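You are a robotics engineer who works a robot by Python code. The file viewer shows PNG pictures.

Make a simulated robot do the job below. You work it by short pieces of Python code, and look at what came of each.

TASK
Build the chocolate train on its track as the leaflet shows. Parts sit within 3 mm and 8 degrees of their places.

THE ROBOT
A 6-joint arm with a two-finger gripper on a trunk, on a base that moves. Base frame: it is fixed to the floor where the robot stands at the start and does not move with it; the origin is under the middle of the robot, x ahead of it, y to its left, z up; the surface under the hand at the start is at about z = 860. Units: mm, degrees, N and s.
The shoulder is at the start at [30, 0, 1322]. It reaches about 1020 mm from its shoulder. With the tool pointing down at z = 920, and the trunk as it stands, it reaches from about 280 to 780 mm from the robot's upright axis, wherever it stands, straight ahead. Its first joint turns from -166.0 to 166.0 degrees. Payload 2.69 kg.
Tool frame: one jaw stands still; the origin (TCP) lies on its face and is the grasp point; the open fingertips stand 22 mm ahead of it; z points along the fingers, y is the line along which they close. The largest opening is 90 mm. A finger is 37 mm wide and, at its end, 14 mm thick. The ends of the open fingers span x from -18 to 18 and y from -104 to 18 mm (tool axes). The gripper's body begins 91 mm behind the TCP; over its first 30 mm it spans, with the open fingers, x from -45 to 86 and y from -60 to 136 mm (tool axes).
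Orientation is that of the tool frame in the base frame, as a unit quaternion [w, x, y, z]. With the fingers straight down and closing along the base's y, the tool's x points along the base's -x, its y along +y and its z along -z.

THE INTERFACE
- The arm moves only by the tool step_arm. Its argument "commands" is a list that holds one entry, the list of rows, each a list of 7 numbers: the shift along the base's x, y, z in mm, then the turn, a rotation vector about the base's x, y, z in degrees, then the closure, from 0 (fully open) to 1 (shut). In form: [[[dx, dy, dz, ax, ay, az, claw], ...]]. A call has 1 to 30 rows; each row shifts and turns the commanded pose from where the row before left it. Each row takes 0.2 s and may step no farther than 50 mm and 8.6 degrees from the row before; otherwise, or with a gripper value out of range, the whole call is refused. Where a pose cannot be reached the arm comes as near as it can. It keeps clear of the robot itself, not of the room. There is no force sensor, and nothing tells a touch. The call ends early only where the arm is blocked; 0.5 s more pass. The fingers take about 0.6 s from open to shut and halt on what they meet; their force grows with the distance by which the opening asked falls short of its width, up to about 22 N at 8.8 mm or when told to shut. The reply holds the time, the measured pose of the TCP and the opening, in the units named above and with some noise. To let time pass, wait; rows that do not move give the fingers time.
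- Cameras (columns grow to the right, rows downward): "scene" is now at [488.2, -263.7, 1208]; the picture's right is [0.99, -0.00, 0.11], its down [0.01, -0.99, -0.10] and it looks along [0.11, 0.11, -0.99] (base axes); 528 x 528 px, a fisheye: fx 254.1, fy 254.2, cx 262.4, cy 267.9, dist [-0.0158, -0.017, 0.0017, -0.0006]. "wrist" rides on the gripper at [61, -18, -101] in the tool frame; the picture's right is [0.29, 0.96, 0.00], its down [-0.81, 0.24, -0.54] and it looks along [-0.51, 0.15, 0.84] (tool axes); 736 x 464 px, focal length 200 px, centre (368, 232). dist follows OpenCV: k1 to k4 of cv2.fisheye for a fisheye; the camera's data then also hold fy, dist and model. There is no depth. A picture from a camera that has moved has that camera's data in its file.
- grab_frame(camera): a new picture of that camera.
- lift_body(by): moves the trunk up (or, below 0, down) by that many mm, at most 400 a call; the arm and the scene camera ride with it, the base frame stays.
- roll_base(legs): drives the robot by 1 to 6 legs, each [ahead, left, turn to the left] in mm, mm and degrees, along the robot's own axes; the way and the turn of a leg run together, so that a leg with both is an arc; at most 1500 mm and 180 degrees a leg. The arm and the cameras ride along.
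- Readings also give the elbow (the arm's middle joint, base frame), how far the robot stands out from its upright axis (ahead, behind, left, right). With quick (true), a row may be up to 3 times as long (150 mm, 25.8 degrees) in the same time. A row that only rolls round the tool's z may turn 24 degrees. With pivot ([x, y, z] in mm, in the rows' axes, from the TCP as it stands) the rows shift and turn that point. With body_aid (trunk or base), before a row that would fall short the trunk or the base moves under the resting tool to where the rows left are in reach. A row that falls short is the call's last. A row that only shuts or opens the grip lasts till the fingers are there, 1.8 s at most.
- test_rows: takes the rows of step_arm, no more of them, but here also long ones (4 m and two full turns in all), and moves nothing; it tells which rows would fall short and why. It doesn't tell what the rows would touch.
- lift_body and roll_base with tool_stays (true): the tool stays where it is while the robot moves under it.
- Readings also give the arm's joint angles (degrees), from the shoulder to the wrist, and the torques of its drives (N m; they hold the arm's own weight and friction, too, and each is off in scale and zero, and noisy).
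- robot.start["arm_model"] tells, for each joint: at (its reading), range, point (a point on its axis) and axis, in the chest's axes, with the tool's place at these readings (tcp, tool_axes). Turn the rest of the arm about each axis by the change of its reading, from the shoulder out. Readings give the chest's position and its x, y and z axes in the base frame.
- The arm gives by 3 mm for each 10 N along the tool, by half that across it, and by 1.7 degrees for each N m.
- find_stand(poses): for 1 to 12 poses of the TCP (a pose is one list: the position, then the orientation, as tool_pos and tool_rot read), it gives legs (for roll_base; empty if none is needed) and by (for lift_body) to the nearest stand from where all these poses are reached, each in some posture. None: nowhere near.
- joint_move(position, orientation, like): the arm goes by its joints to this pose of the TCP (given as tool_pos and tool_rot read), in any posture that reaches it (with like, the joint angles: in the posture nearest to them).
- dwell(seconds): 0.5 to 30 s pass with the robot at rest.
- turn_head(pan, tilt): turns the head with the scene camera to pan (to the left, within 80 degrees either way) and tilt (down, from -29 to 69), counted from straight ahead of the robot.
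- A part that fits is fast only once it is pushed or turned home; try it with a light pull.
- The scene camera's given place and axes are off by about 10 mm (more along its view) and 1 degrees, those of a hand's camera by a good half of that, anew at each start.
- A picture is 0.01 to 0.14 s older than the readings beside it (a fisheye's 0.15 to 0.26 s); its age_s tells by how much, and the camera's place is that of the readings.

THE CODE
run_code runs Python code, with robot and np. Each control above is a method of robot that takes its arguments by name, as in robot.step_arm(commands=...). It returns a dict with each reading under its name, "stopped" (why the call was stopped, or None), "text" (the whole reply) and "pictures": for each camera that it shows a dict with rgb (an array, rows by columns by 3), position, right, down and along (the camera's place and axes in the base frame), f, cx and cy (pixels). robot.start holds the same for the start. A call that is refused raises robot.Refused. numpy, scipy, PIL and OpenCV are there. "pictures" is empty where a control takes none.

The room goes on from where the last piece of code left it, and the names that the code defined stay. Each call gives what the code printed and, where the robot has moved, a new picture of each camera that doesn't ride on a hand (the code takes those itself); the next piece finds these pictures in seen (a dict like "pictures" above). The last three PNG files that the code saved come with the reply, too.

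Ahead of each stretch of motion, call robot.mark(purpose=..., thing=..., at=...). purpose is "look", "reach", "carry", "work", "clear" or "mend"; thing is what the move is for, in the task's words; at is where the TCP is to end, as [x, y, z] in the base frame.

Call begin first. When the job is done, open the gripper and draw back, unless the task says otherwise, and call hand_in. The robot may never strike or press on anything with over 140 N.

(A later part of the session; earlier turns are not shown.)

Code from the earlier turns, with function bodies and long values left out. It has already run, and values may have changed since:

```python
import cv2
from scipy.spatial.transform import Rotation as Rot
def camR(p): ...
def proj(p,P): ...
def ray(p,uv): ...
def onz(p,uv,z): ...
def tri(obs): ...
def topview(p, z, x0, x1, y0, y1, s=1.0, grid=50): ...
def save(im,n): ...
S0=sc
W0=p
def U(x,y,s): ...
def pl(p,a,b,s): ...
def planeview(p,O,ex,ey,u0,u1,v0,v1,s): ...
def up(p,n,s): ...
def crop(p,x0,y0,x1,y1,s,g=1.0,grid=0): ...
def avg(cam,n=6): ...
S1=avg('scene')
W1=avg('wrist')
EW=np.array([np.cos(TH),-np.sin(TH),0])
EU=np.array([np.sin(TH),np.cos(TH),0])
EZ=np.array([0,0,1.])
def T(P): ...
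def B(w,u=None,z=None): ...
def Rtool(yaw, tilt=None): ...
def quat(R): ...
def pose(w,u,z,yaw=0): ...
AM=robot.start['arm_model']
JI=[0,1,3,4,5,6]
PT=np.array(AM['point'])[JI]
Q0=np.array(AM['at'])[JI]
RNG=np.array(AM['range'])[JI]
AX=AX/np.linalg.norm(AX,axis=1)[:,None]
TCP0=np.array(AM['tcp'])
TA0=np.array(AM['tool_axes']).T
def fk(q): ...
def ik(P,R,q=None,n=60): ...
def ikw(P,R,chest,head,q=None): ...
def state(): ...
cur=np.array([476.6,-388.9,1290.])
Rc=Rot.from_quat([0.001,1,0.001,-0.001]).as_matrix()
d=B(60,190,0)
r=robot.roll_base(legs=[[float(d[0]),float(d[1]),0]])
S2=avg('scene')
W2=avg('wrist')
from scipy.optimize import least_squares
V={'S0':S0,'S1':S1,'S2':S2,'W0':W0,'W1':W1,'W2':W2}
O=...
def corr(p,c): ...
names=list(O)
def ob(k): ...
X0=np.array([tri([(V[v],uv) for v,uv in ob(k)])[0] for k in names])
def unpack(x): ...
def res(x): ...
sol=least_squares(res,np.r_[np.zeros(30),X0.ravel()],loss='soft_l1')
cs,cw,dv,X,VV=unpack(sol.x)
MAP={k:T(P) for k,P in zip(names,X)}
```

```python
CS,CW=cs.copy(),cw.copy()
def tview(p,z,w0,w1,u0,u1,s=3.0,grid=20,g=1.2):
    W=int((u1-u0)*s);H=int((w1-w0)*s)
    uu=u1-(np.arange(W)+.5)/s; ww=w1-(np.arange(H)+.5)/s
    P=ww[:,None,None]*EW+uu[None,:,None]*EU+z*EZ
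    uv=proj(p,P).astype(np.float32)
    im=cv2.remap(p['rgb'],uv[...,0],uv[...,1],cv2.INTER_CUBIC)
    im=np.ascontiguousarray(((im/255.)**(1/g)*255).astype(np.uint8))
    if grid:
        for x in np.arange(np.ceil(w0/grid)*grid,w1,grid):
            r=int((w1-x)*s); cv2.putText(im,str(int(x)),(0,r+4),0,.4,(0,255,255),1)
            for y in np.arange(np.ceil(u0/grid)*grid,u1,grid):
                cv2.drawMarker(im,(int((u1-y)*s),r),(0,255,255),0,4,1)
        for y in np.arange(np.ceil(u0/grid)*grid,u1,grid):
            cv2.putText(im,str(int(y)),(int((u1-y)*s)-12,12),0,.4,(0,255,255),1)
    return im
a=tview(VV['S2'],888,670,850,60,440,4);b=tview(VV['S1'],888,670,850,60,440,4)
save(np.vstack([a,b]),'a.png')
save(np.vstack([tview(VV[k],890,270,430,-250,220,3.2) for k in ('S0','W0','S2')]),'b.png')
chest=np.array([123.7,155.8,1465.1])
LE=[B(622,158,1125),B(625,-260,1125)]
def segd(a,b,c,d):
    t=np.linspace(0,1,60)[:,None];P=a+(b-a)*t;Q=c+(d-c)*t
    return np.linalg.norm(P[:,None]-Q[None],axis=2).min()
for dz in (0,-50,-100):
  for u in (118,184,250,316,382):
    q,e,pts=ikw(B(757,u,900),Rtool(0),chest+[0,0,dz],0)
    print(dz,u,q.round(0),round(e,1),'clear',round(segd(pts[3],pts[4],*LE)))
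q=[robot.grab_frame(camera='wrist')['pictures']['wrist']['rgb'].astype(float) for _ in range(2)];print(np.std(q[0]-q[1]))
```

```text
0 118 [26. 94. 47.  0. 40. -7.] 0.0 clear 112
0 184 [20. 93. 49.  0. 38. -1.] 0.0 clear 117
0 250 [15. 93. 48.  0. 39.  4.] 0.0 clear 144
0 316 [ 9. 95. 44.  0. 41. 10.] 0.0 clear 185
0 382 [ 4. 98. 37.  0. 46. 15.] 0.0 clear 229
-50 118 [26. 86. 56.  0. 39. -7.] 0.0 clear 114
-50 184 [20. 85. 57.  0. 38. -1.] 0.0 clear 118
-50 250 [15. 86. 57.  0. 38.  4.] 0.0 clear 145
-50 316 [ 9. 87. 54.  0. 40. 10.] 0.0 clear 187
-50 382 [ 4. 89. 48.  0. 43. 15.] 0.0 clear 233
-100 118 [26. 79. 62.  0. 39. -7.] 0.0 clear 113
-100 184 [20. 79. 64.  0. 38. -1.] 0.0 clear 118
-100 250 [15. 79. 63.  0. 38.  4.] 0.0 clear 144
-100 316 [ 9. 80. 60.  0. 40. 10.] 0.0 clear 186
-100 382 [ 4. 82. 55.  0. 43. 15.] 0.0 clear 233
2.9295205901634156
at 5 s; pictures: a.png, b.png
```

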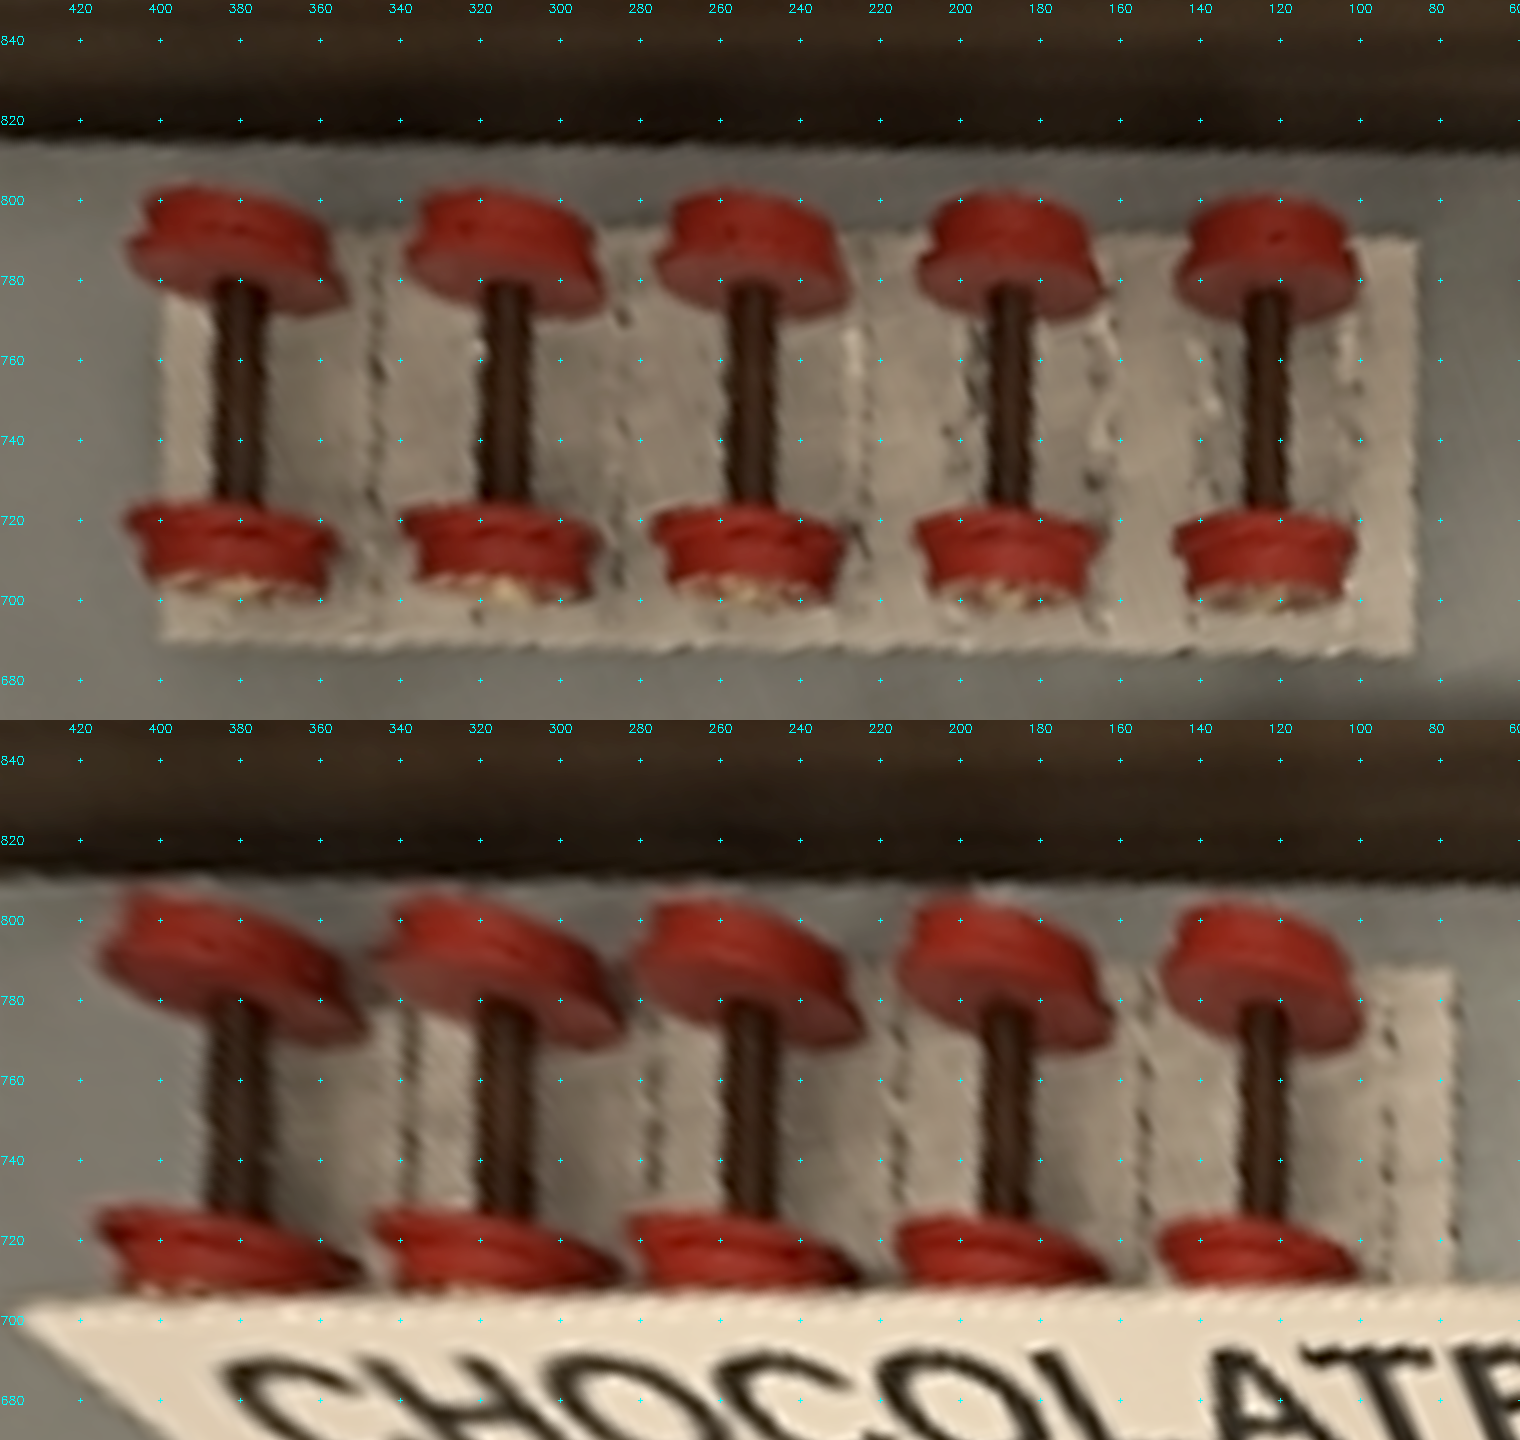

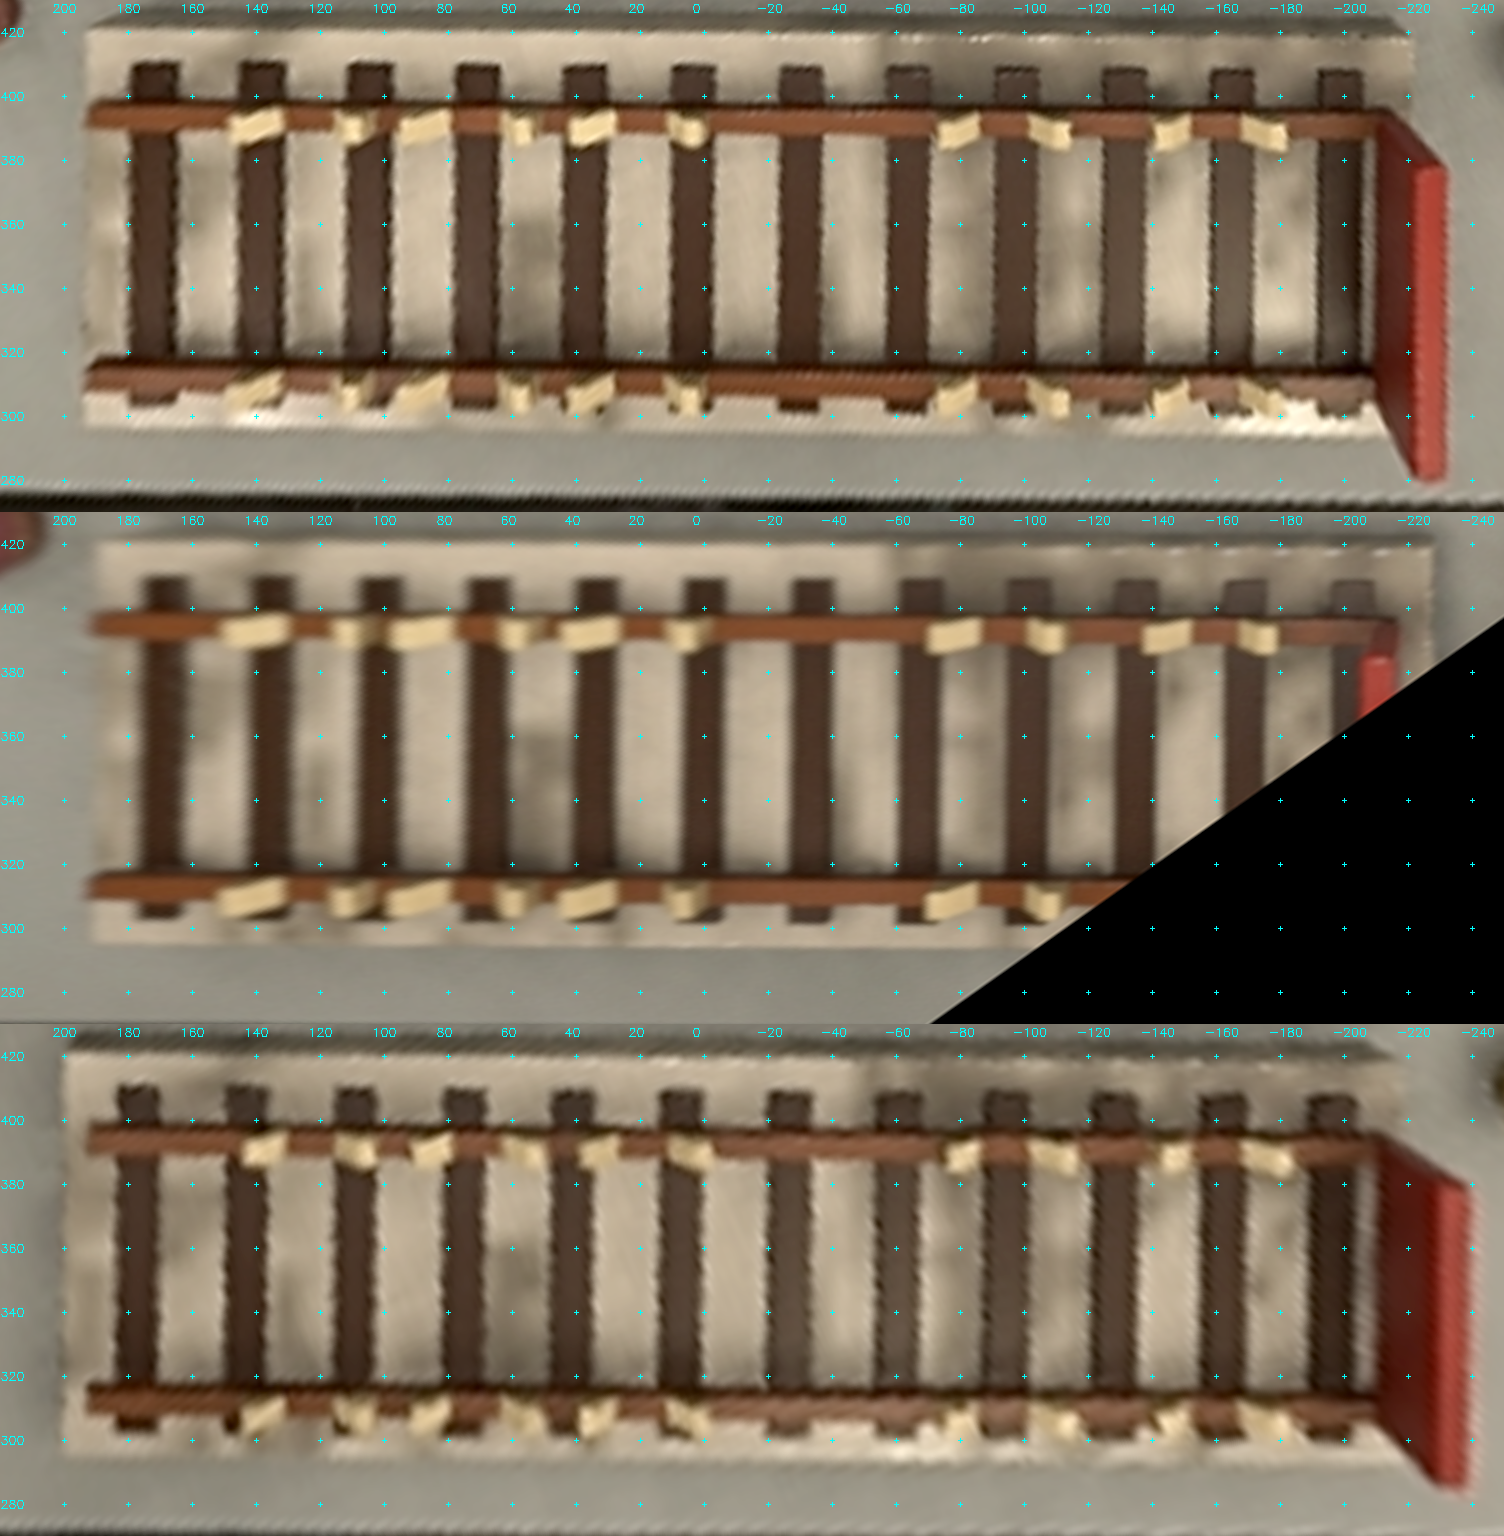

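```python
def Rq(q): return Rot.from_quat([q[1],q[2],q[3],q[0]]).as_matrix()
class St: pass
G=St(); G.P=np.array([594.6,-231.5,1291.0]); G.R=Rot.from_rotvec([0,0,0.002]).as_matrix()@np.diag([-1.,1,-1]); G.c=0.0; G.log=[]
G.chest=np.array([123.7,155.8,1465.1]);G.head=0.19
def yaw_of(R):
    y=R[:,1]; return np.degrees(np.arctan2(-(y@EW),y@EU))
def claw(w): return float(np.clip(1-w/90.,0,1))
def blend(pts,rad):
    out=[pts[0]]
    for i in range(1,len(pts)-1):
        a,b,c=pts[i-1],pts[i],pts[i+1]
        la,lc=np.linalg.norm(a-b),np.linalg.norm(c-b)
        rr=rad[i-1] if hasattr(rad,'__len__') else rad
        ra=min(rr,la*(.5 if i>1 else .9));rc=min(rr,lc*(.5 if i<len(pts)-2 else .9))
        p0=b+(a-b)/la*ra;p2=b+(c-b)/lc*rc
        for t in np.linspace(0,1,12): out.append((1-t)**2*p0+2*t*(1-t)*b+t*t*p2)
    out.append(pts[-1]); return np.array(out)
def plan(vias,yaw=None,width=None,v=42,acc=14,vend=None,rad=70,yspan=(0,1),cspan=(0,1),R1=None,vstart=None):
    pts=np.array([G.P]+[B(*p) for p in vias]); path=blend(pts,rad)
    s=np.r_[0,np.cumsum(np.linalg.norm(np.diff(path,axis=0),axis=1))];L=max(s[-1],1e-6)
    y0=yaw_of(G.R); y1=y0 if yaw is None else yaw
    ss=np.linspace(0,L,400); vm=np.full(400,float(v))
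    if abs(y1-y0)>.5: 
        m=(ss>=yspan[0]*L)&(ss<=yspan[1]*L); vm[m]=np.minimum(vm[m],8.2/1.5*(yspan[1]-yspan[0])*L/abs(y1-y0))
    if vend: vm[ss>L-vend[0]]=np.minimum(vm[ss>L-vend[0]],vend[1])
    if vstart: vm[ss<vstart[0]]=np.minimum(vm[ss<vstart[0]],vstart[1])
    ds=L/399; vm[0]=vm[-1]=min(2.,vm[0],vm[-1])
    for i in range(1,400): vm[i]=min(vm[i],np.sqrt(vm[i-1]**2+2*acc*ds))
    for i in range(398,-1,-1): vm[i]=min(vm[i],np.sqrt(vm[i+1]**2+2*acc*ds))
    t=np.r_[0,np.cumsum(2*ds/(vm[1:]+vm[:-1]))]; n=max(1,int(np.ceil(t[-1])))
    sk=np.interp(np.linspace(0,t[-1],n+1)[1:],t,ss)
    P=np.stack([np.interp(sk,s,path[:,i]) for i in range(3)],1)
    sm=lambda f,sp:(lambda x:x*x*(3-2*x))(np.clip((f-sp[0])/(sp[1]-sp[0]),0,1))
    c1=G.c if width is None else claw(width)
    Rend=Rtool(y1) if R1 is None else R1
    Ry=lambda a:Rot.from_rotvec(np.radians(a)*EZ).as_matrix()
    resid=Rot.from_matrix(Rend@(Ry(y1-y0)@G.R).T).as_rotvec()
    out=[]
    for p,f in zip(P,sk/L):
        k=sm(f,yspan); R=Rot.from_rotvec(resid*k).as_matrix()@Ry((y1-y0)*k)@G.R
        out.append((p,R,G.c+(c1-G.c)*sm(f,cspan)))
    return out
def torows(pl):
    rows=[];P,R=G.P,G.R
    for p,r,c in pl:
        rows.append([float(a) for a in list(p-P)+list(np.degrees(Rot.from_matrix(r@R.T).as_rotvec()))+[min(1,max(0,c))]]);P,R=p,r
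    return rows
def boxpts(x0,x1,y0,y1,z0,z1,st=12):
    g=[np.linspace(a,b,max(2,int((b-a)/st)+1)) for a,b in ((x0,x1),(y0,y1),(z0,z1))]
    return np.stack(np.meshgrid(*g),-1).reshape(-1,3)
BODY=np.vstack([boxpts(-45,86,-60,136,-150,-91),boxpts(-50,50,-50,50,-260,-150),boxpts(-20,20,-70,35,-91,-30),boxpts(-18,18,-60,18,-30,22)])
def leafdist(Q):
    Q=T(Q); O_=np.array([470,863.]); e=np.array([.505,.863]); d=Q[:,[0,2]]-O_
    a=d@e; n=d@np.array([-.863,.505]); du=np.maximum(0,np.maximum(Q[:,1]-159,-261-Q[:,1]))
    da=np.maximum(0,np.maximum(a-304,-a)); return np.sqrt(du**2+da**2+n**2)
def check(pl):
    q=None;mb=ma=1e9;me=0;qs=[]
    for p,R,c in pl:
        mb=min(mb,leafdist(BODY@R.T+p).min())
        q,e,pts=ikw(p,R,G.chest,G.head,q);me=max(me,e);qs.append(q)
        ma=min(ma,leafdist(np.linspace(pts[3],pts[4],30)).min(),leafdist(np.linspace(pts[1],pts[2],30)).min())
    rows=torows(pl);ts=robot.test_rows(commands=[rows if len(rows)<=30 else torows(pl[1::2])])['text']
    print('rows',len(pl),'hand-leaflet %.0f'%mb,'arm axis-leaflet %.0f'%ma,'ikerr %.1f'%me,'q end',np.round(qs[-1]),'|',ts)
    return mb>12 and ma>75 and 'every row' in ts
def run(pl,quiet=False):
    rows=torows(pl)
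    for i in range(0,len(rows),30):
        r=robot.step_arm(commands=[rows[i:i+30]])
        if r['stopped']: print('STOPPED',r['text']);break
    G.P,G.R,G.c=pl[-1]; G.r=r; G.chest=np.array(r['chest position'])
    e=np.array(r['tool_pos'])-G.P; er=np.degrees(Rot.from_matrix(Rq(r['tool_rot'])@G.R.T).as_rotvec())
    G.log.append((G.P.copy(),e,er))
    if not quiet: print('t',r['clock'],'cmd',T(G.P).round(1),'meas-cmd',T(e).round(1),'rot',T(er).round(2),'grip',r['grip_width'],'q',r['joint angles'],'tq',r['joint torques'],'chest',r['chest position'])
    return r
def mark(pu,th,p): robot.mark(purpose=pu,thing=th,at=[float(round(a,1)) for a in B(*p)])
print(T(G.P),yaw_of(G.R))
pl_=plan([(750,120,1270),(751,138,1120),(751,138,1010)],yaw=0,width=32,yspan=(0,.5),cspan=(0,.7))
if check(pl_):
    mark('reach','wheelset',(751,134,900)); r=run(pl_)
    W3=avg('wrist');S3=avg('scene');print(S3['position'],W3['position']-G.P);up(W3,'w.png',2)
```

```text
[ 637.57437281  -25.30472561 1291.        ] 19.114591559026167
rows 13 hand-leaflet 41 arm axis-leaflet 177 ikerr 0.0 q end [24. 77. 66.  0. 38. -5.] | every row is in reach
t 8.6 cmd [ 751.  138. 1010.] meas-cmd [-2.3  0.1  0.2] rot [-0.08  0.45 -0.23] grip 32.1 q [24.2, 75.6, 0.0, 67.7, 0.0, 36.8, -5.2] tq [-1.91, -34.42, 2.29, -6.39, 0.28, 0.17, -0.41] chest [126.0, 156.1, 1466.4]
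[8.0470e+02 9.0000e-01 1.0725e+03] [-65.61285559   2.42012056 103.6       ]
at 9 s; pictures: scene, w.png
```

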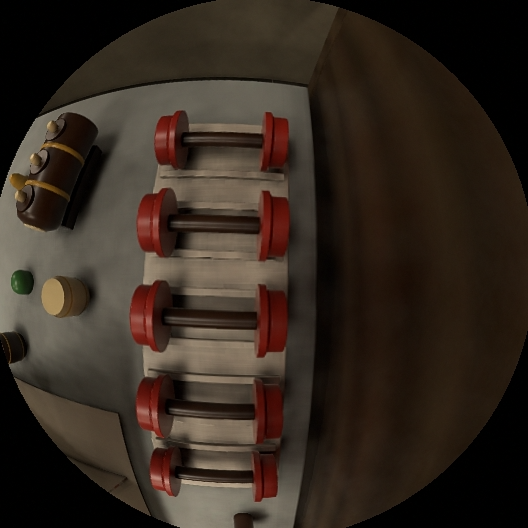

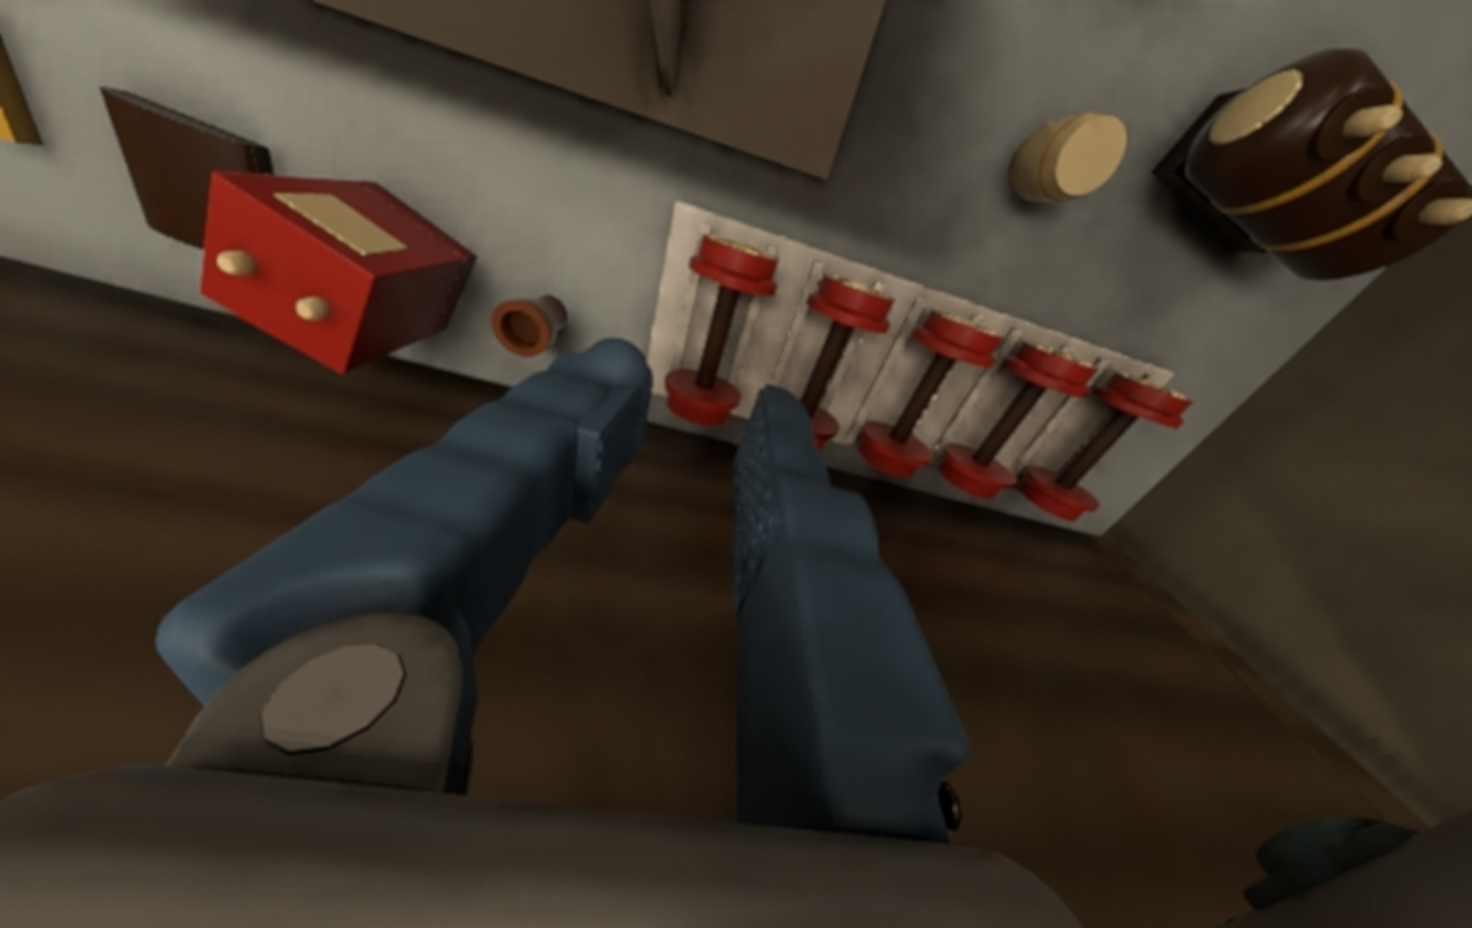

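```python
print(r['text'])
def intool(p):
    Rm=Rq(G.r['tool_rot']);Pm=np.array(G.r['tool_pos'])
    return (Rm.T@(p['position']-Pm)).round(1),(camR(p)@Rm).round(3)
print(*intool(S3));print(*intool(W3))
robot.mark(purpose='look',thing='wheelset',at=[float(a) for a in G.P])
r=robot.turn_head(pan=0,tilt=45);G.r=r;print(r['text'])
S4=avg('scene');W4=avg('wrist');print(*intool(S4));print(*intool(W4));up(S4,'s.png',3);up(W4,'w.png',2)
```

```text
clock: 8.6
tool_pos: [752.9, -113.2, 1010.2]
tool_rot: [-0.004, 0.167, 0.986, 0.0]
grip_width: 32.1
joint angles: [24.2, 75.6, 0.0, 67.7, 0.0, 36.8, -5.2]
joint torques: [-1.91, -34.42, 2.29, -6.39, 0.28, 0.17, -0.41]
elbow: [517.7, -5.6, 1529.0]
joints allow a turn about the tool's z of: [170.0, -160.0]
trunk travel left (down, up): [-535.0, 5.0]
robot x, y, heading: [118.5, 157.5, -0.3]
stands out: [730.0, 270.0, 270.0, 336.0]
chest position: [126.0, 156.1, 1466.4]
chest axes: [[1.0, -0.0034, -0.0039], [0.0034, 1.0, 0.0016], [0.0039, -0.0016, 1.0]]
head pan, tilt: [-6.4, -6.0]
[-10.8 124.7 -62.6] [[-0.994  0.001 -0.112]
 [-0.013 -0.994  0.105]
 [-0.112  0.106  0.988]]
[  61.3  -19.5 -102.9] [[ 0.29   0.957  0.   ]
 [-0.807  0.244 -0.537]
 [-0.514  0.156  0.844]]
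clock: 10.2
tool_pos: [753.3, -113.4, 1010.2]
tool_rot: [-0.002, 0.166, 0.986, 0.0]
grip_width: 32.1
joint angles: [24.2, 75.7, 0.0, 67.6, 0.0, 36.8, -5.2]
joint torques: [-1.7, -34.74, 2.28, -6.18, 0.24, 0.18, -0.47]
elbow: [517.7, -5.6, 1529.0]
trunk travel left (down, up): [-535.0, 5.0]
robot x, y, heading: [118.5, 157.6, -0.3]
stands out: [700.0, 270.0, 270.0, 336.0]
chest position: [126.1, 156.1, 1466.4]
chest axes: [[1.0, -0.0034, -0.0039], [0.0034, 1.0, 0.0016], [0.0039, -0.0016, 1.0]]
head pan, tilt: [0.0, 45.0]
[ -0.   32.3 -71.7] [[-1.    -0.     0.001]
 [-0.001 -0.708 -0.706]
 [ 0.001 -0.706  0.708]]
[  60.9  -19.3 -103.1] [[ 0.288  0.958 -0.   ]
 [-0.81   0.243 -0.534]
 [-0.511  0.154  0.846]]
at 10 s; pictures: scene, s.png, w.png
```

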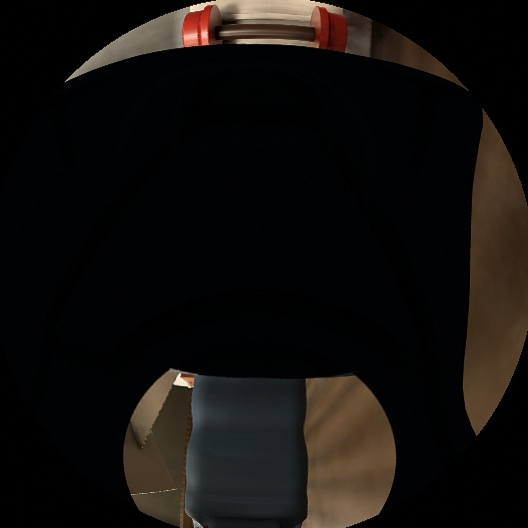

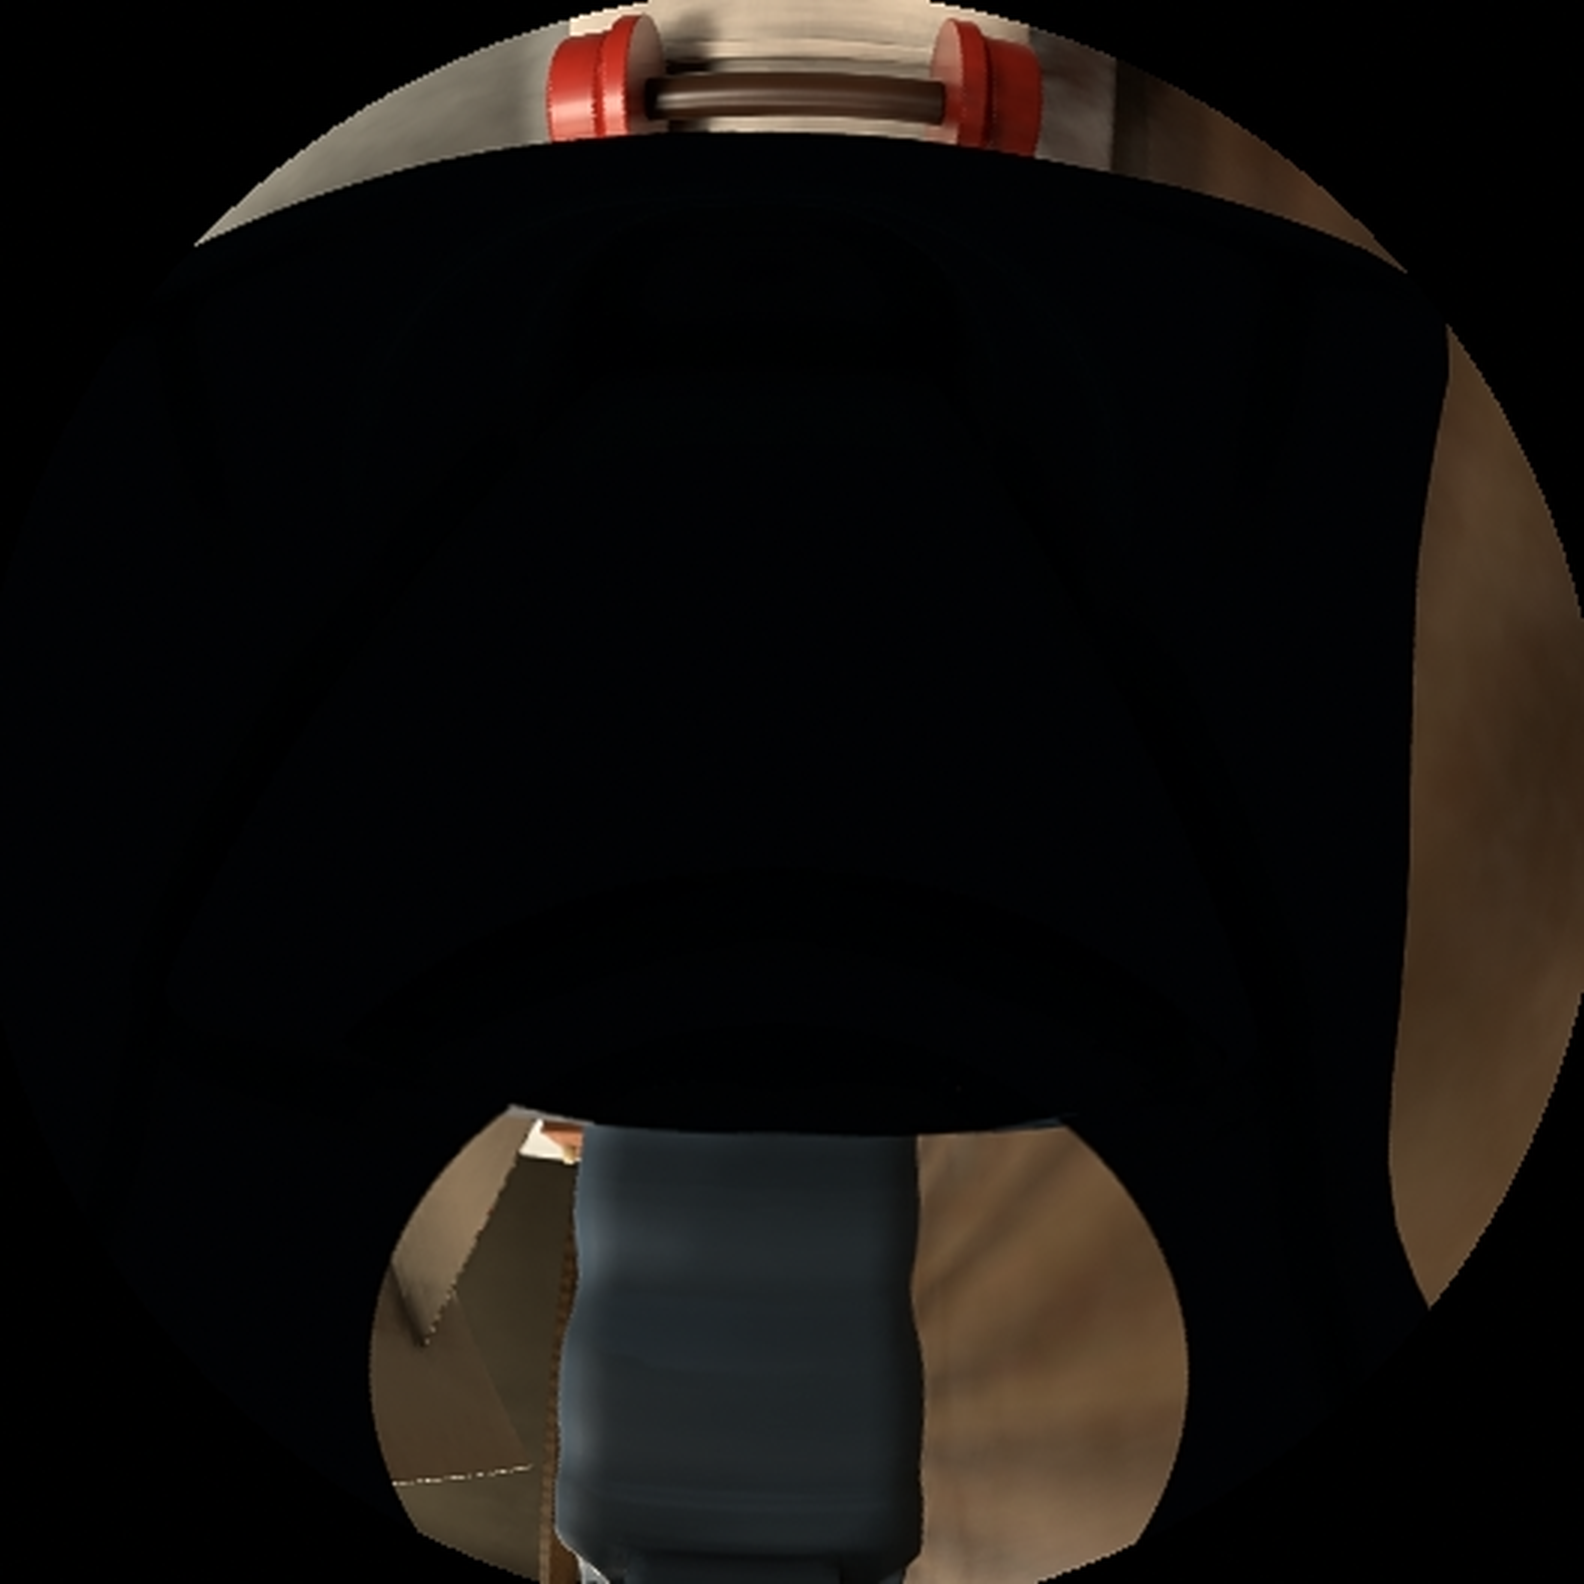

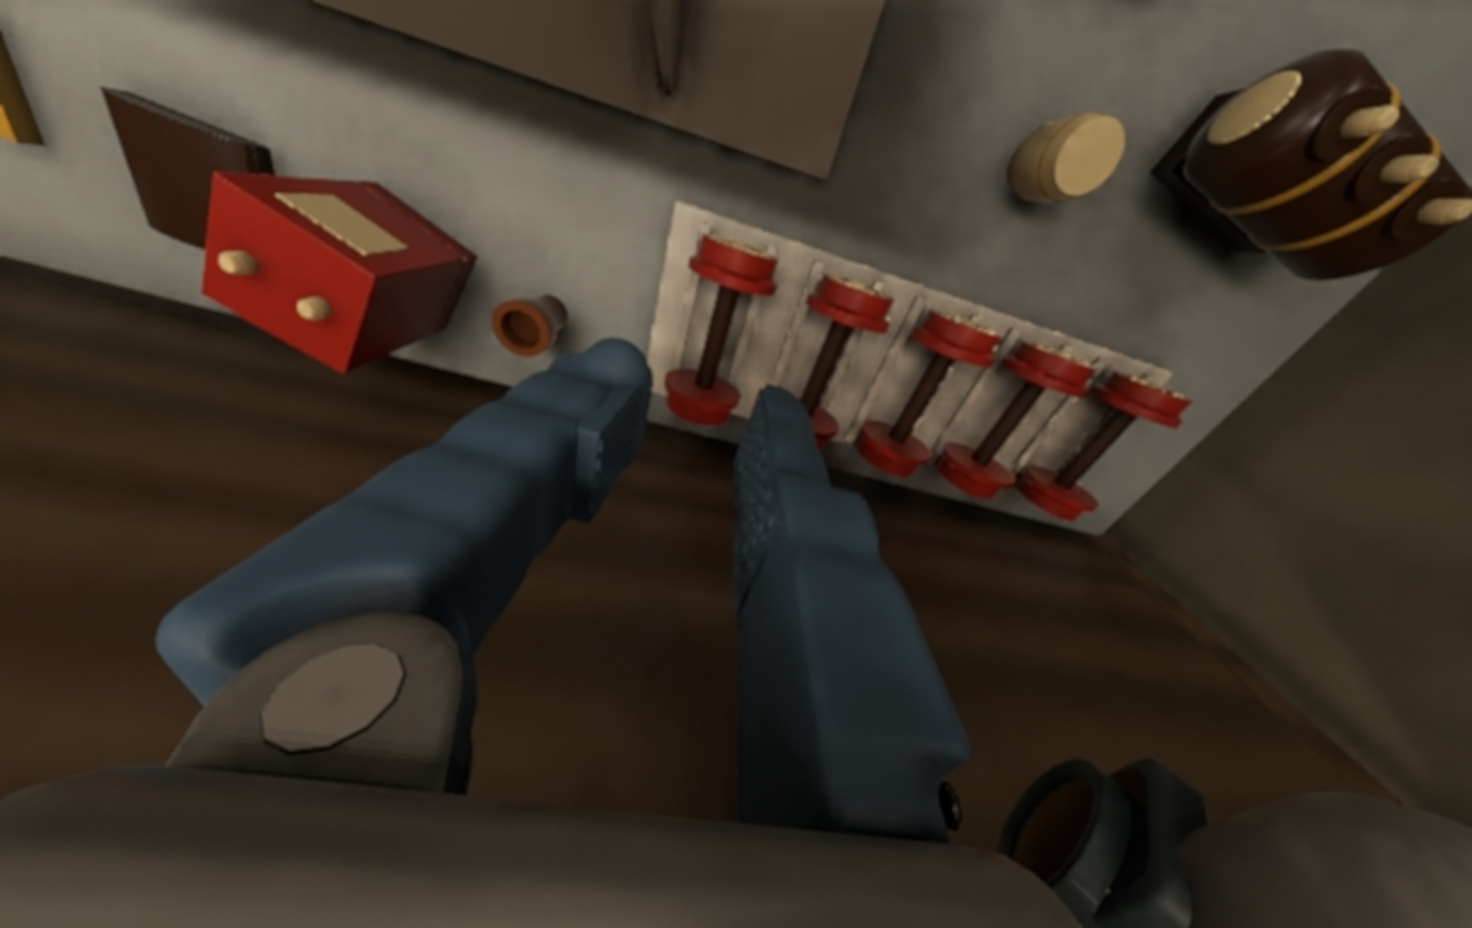

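```python
r=robot.turn_head(pan=0,tilt=18);G.r=r;print(r['text'])
S4=avg('scene');W4=avg('wrist');print(*intool(S4));print(*intool(W4));up(S4,'s.png',3);up(W4,'w.png',2)
```

```text
clock: 11.5
tool_pos: [753.3, -113.4, 1010.2]
tool_rot: [-0.002, 0.166, 0.986, 0.0]
grip_width: 32.1
joint angles: [24.2, 75.7, 0.0, 67.6, 0.0, 36.8, -5.2]
joint torques: [-1.63, -34.71, 2.17, -6.12, 0.3, 0.21, -0.5]
elbow: [517.7, -5.6, 1529.0]
trunk travel left (down, up): [-535.0, 5.0]
robot x, y, heading: [118.5, 157.6, -0.3]
stands out: [713.0, 270.0, 270.0, 336.0]
chest position: [126.1, 156.1, 1466.4]
chest axes: [[1.0, -0.0034, -0.0039], [0.0034, 1.0, 0.0016], [0.0039, -0.0016, 1.0]]
head pan, tilt: [0.0, 18.2]
[ -0.   79.9 -56.1] [[-1.    -0.     0.001]
 [-0.    -0.95  -0.311]
 [ 0.001 -0.311  0.95 ]]
[  60.9  -19.3 -103.1] [[ 0.288  0.958 -0.   ]
 [-0.81   0.243 -0.534]
 [-0.511  0.154  0.846]]
at 12 s; pictures: scene, s.png, w.png
```

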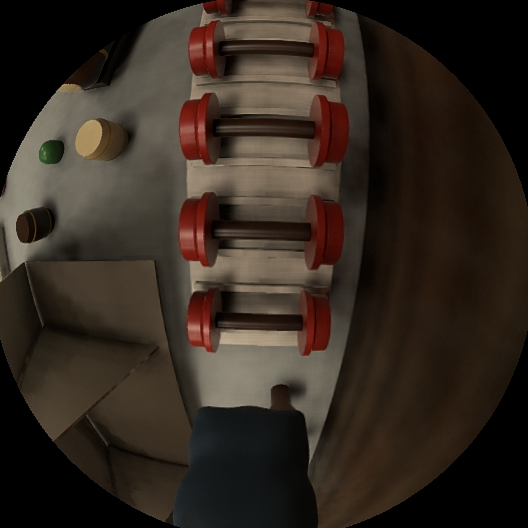

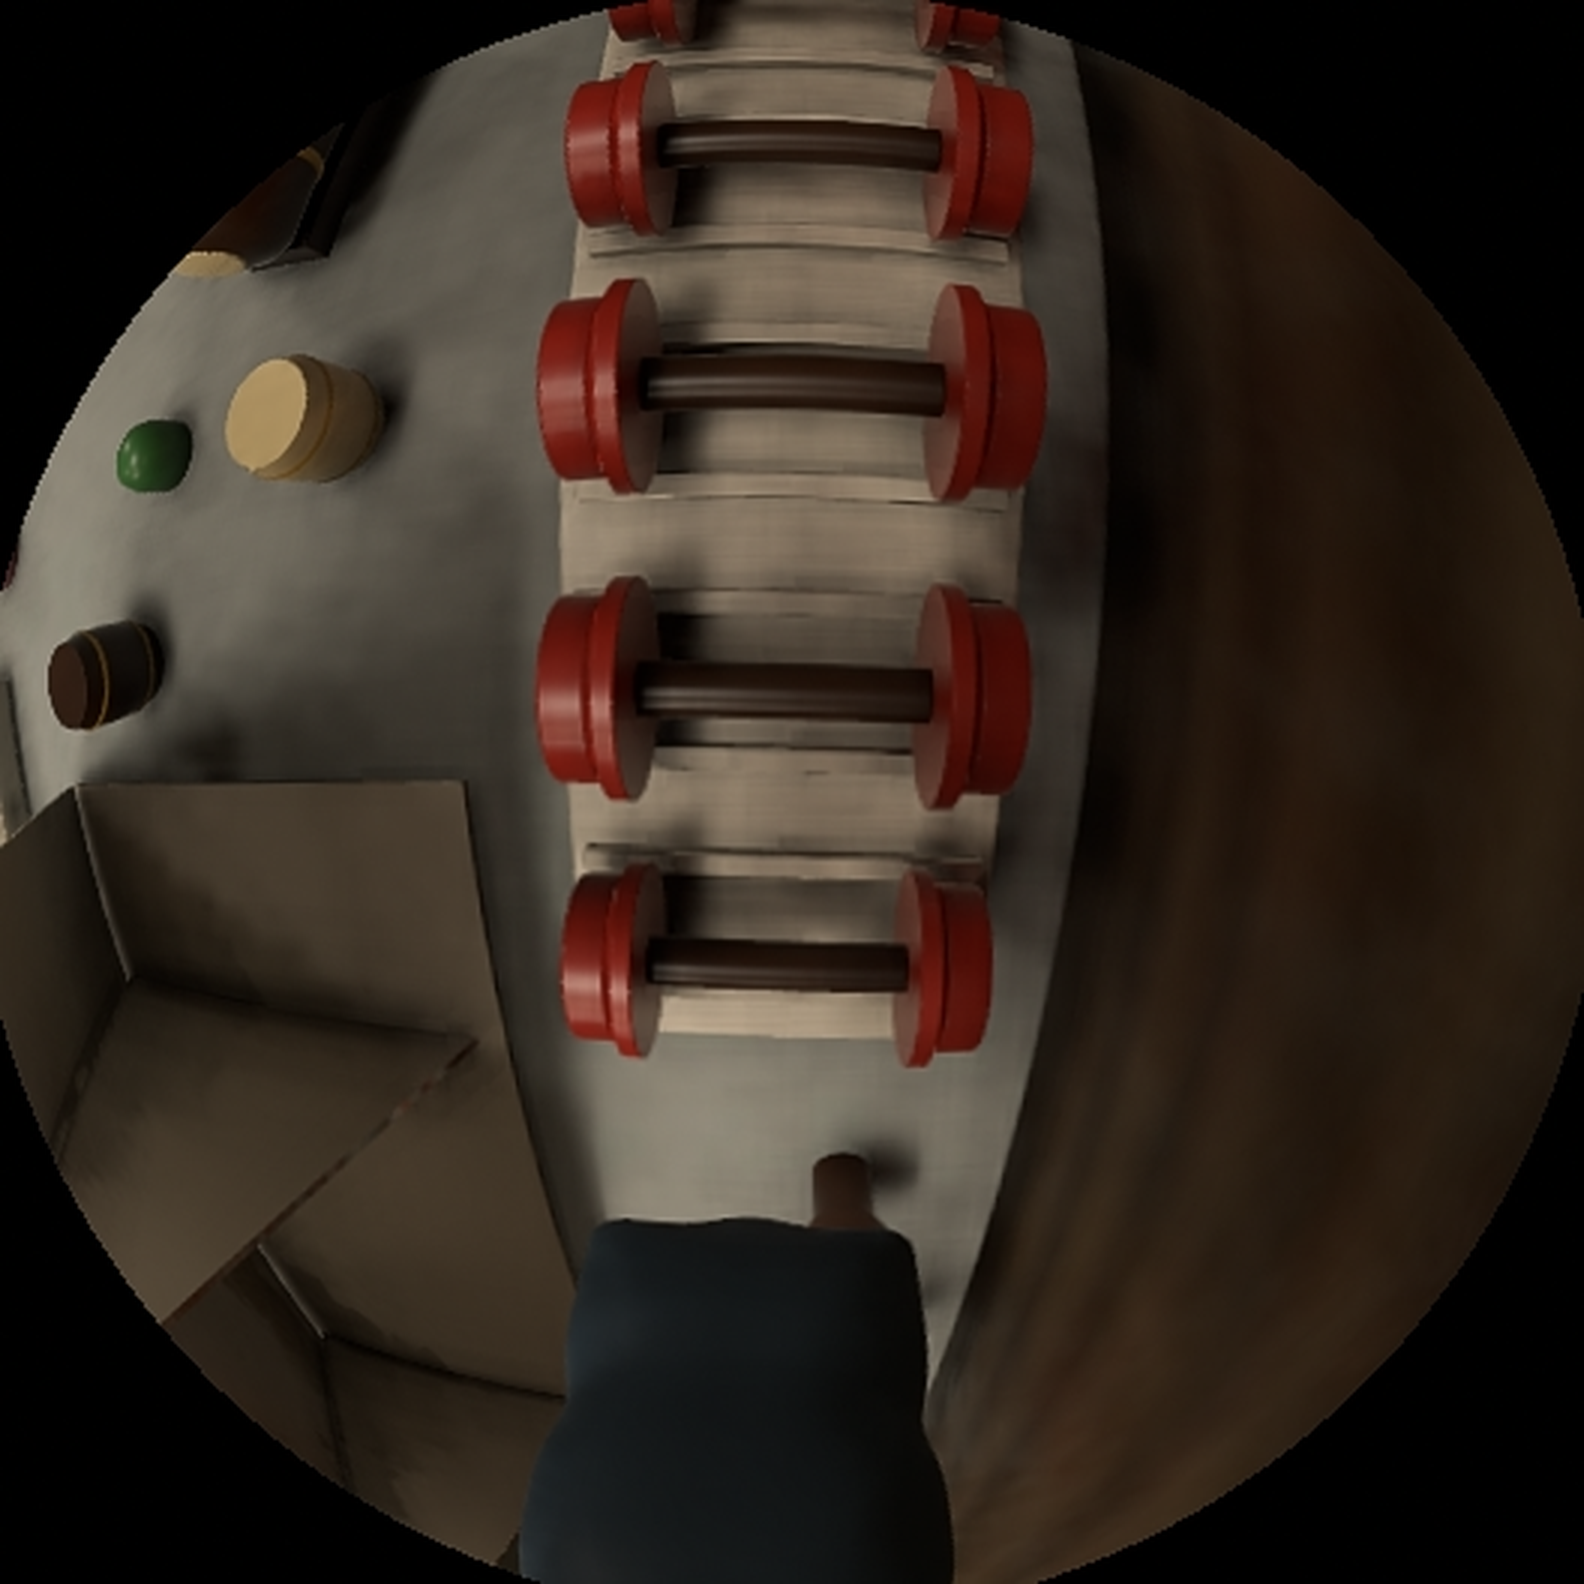

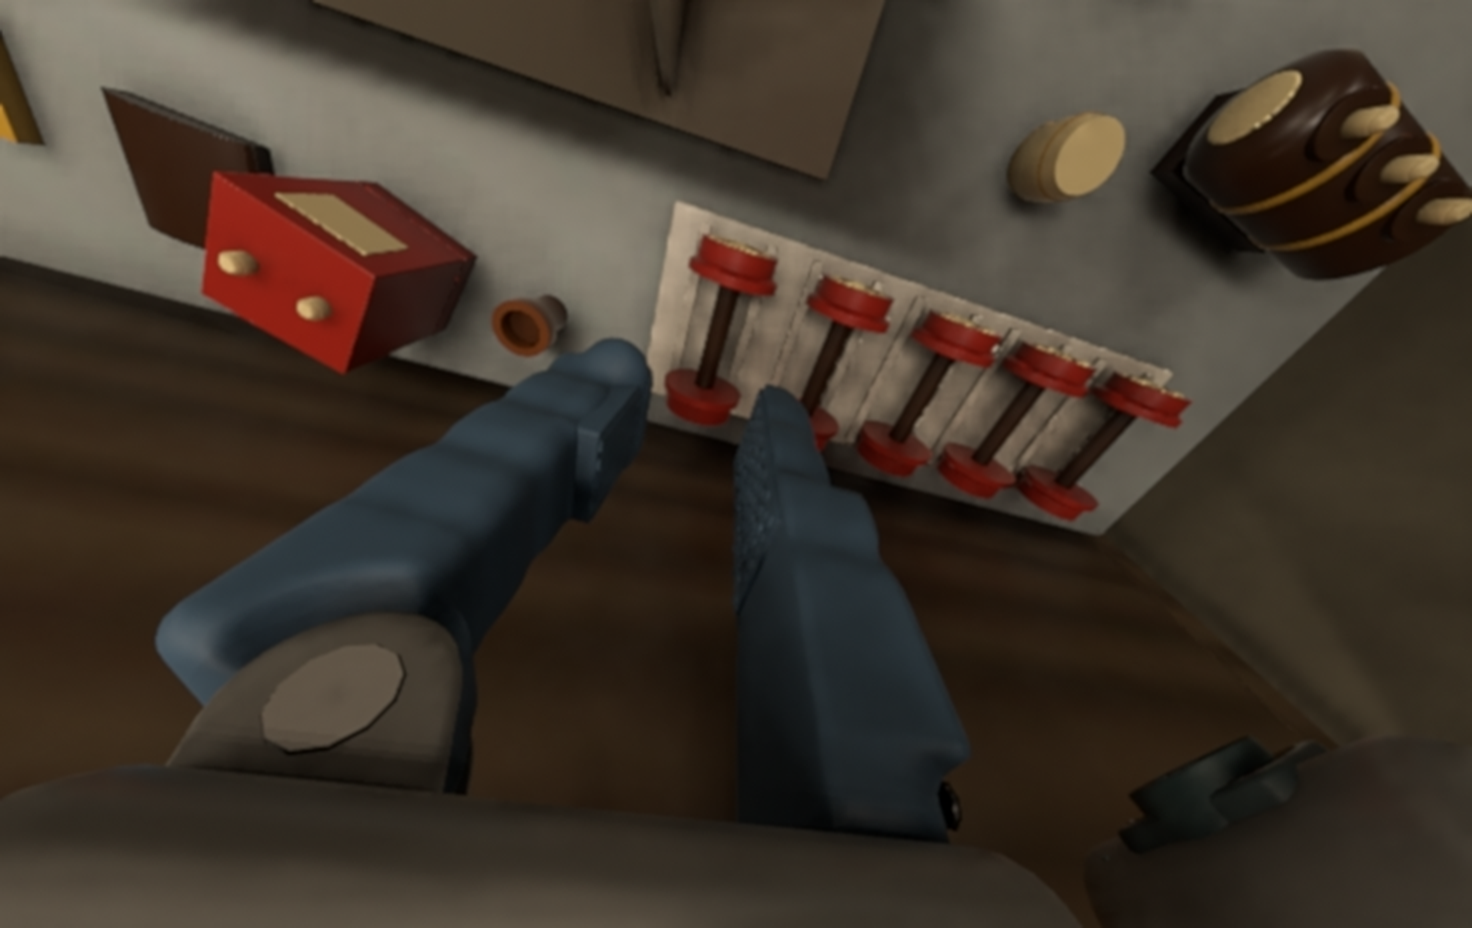

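```python
up(S3,'a.png',3)
def ov(im,p,P,x0,y0,s,col=(0,255,0),line=False,r=3):
    uv=(proj(p,np.atleast_2d(P))-[x0,y0]+.5)*s-.5
    if line:
        for a,b in zip(uv[:-1],uv[1:]):
            if np.abs(np.r_[a,b]).max()<5000: cv2.line(im,tuple((a*16).astype(int)),tuple((b*16).astype(int)),col,1,cv2.LINE_AA,4)
    else:
        for a in uv:
            if np.abs(a).max()<5000: cv2.drawMarker(im,tuple(a.round().astype(int)),col,0,2*r+1,1)
def hand(pw):
    # hand pose from the wrist camera's given pose
    Mr=np.array([[0.289,0.957,0.0],[-0.809,0.244,-0.535],[-0.512,0.155,0.845]]);u,s,vt=np.linalg.svd(Mr);Mr=u@vt
    R=camR(pw).T@Mr; return np.array(pw['position'])-R@np.array([61,-18.5,-101.5]),R
for w_ in (W0,W1,W2,W3,W4):
    P,R=hand(w_);print(P.round(1),T(P).round(1),np.degrees(Rot.from_matrix(R@Rtool(yaw_of(R)).T).as_rotvec()).round(2),round(yaw_of(R),2))
save(np.hstack([tview(corr(S4,CS),888,680,820,80,300,3.5),tview(corr(W4,CW),888,680,820,80,300,3.5)]),'b.png')
```

```text
[ 477.2 -389.  1147.1] [ 577.9 -212.5 1147.1] [0.14 0.05 0.  ] 19.01
[ 477.7 -390.4 1290.1] [ 578.8 -213.6 1290.1] [0.09 0.08 0.  ] 18.88
[ 596.3 -231.  1292.9] [ 639.   -24.3 1292.9] [ 0.12 -0.01 -0.  ] 18.72
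[ 752.5 -114.1 1011.7] [ 748.7  137.1 1011.7] [ 0.06  0.32 -0.  ] -0.18
[ 752.9 -114.3 1011.8] [ 749.1  137.1 1011.8] [ 0.05  0.31 -0.  ] -0.18
at 12 s; pictures: a.png, b.png
```

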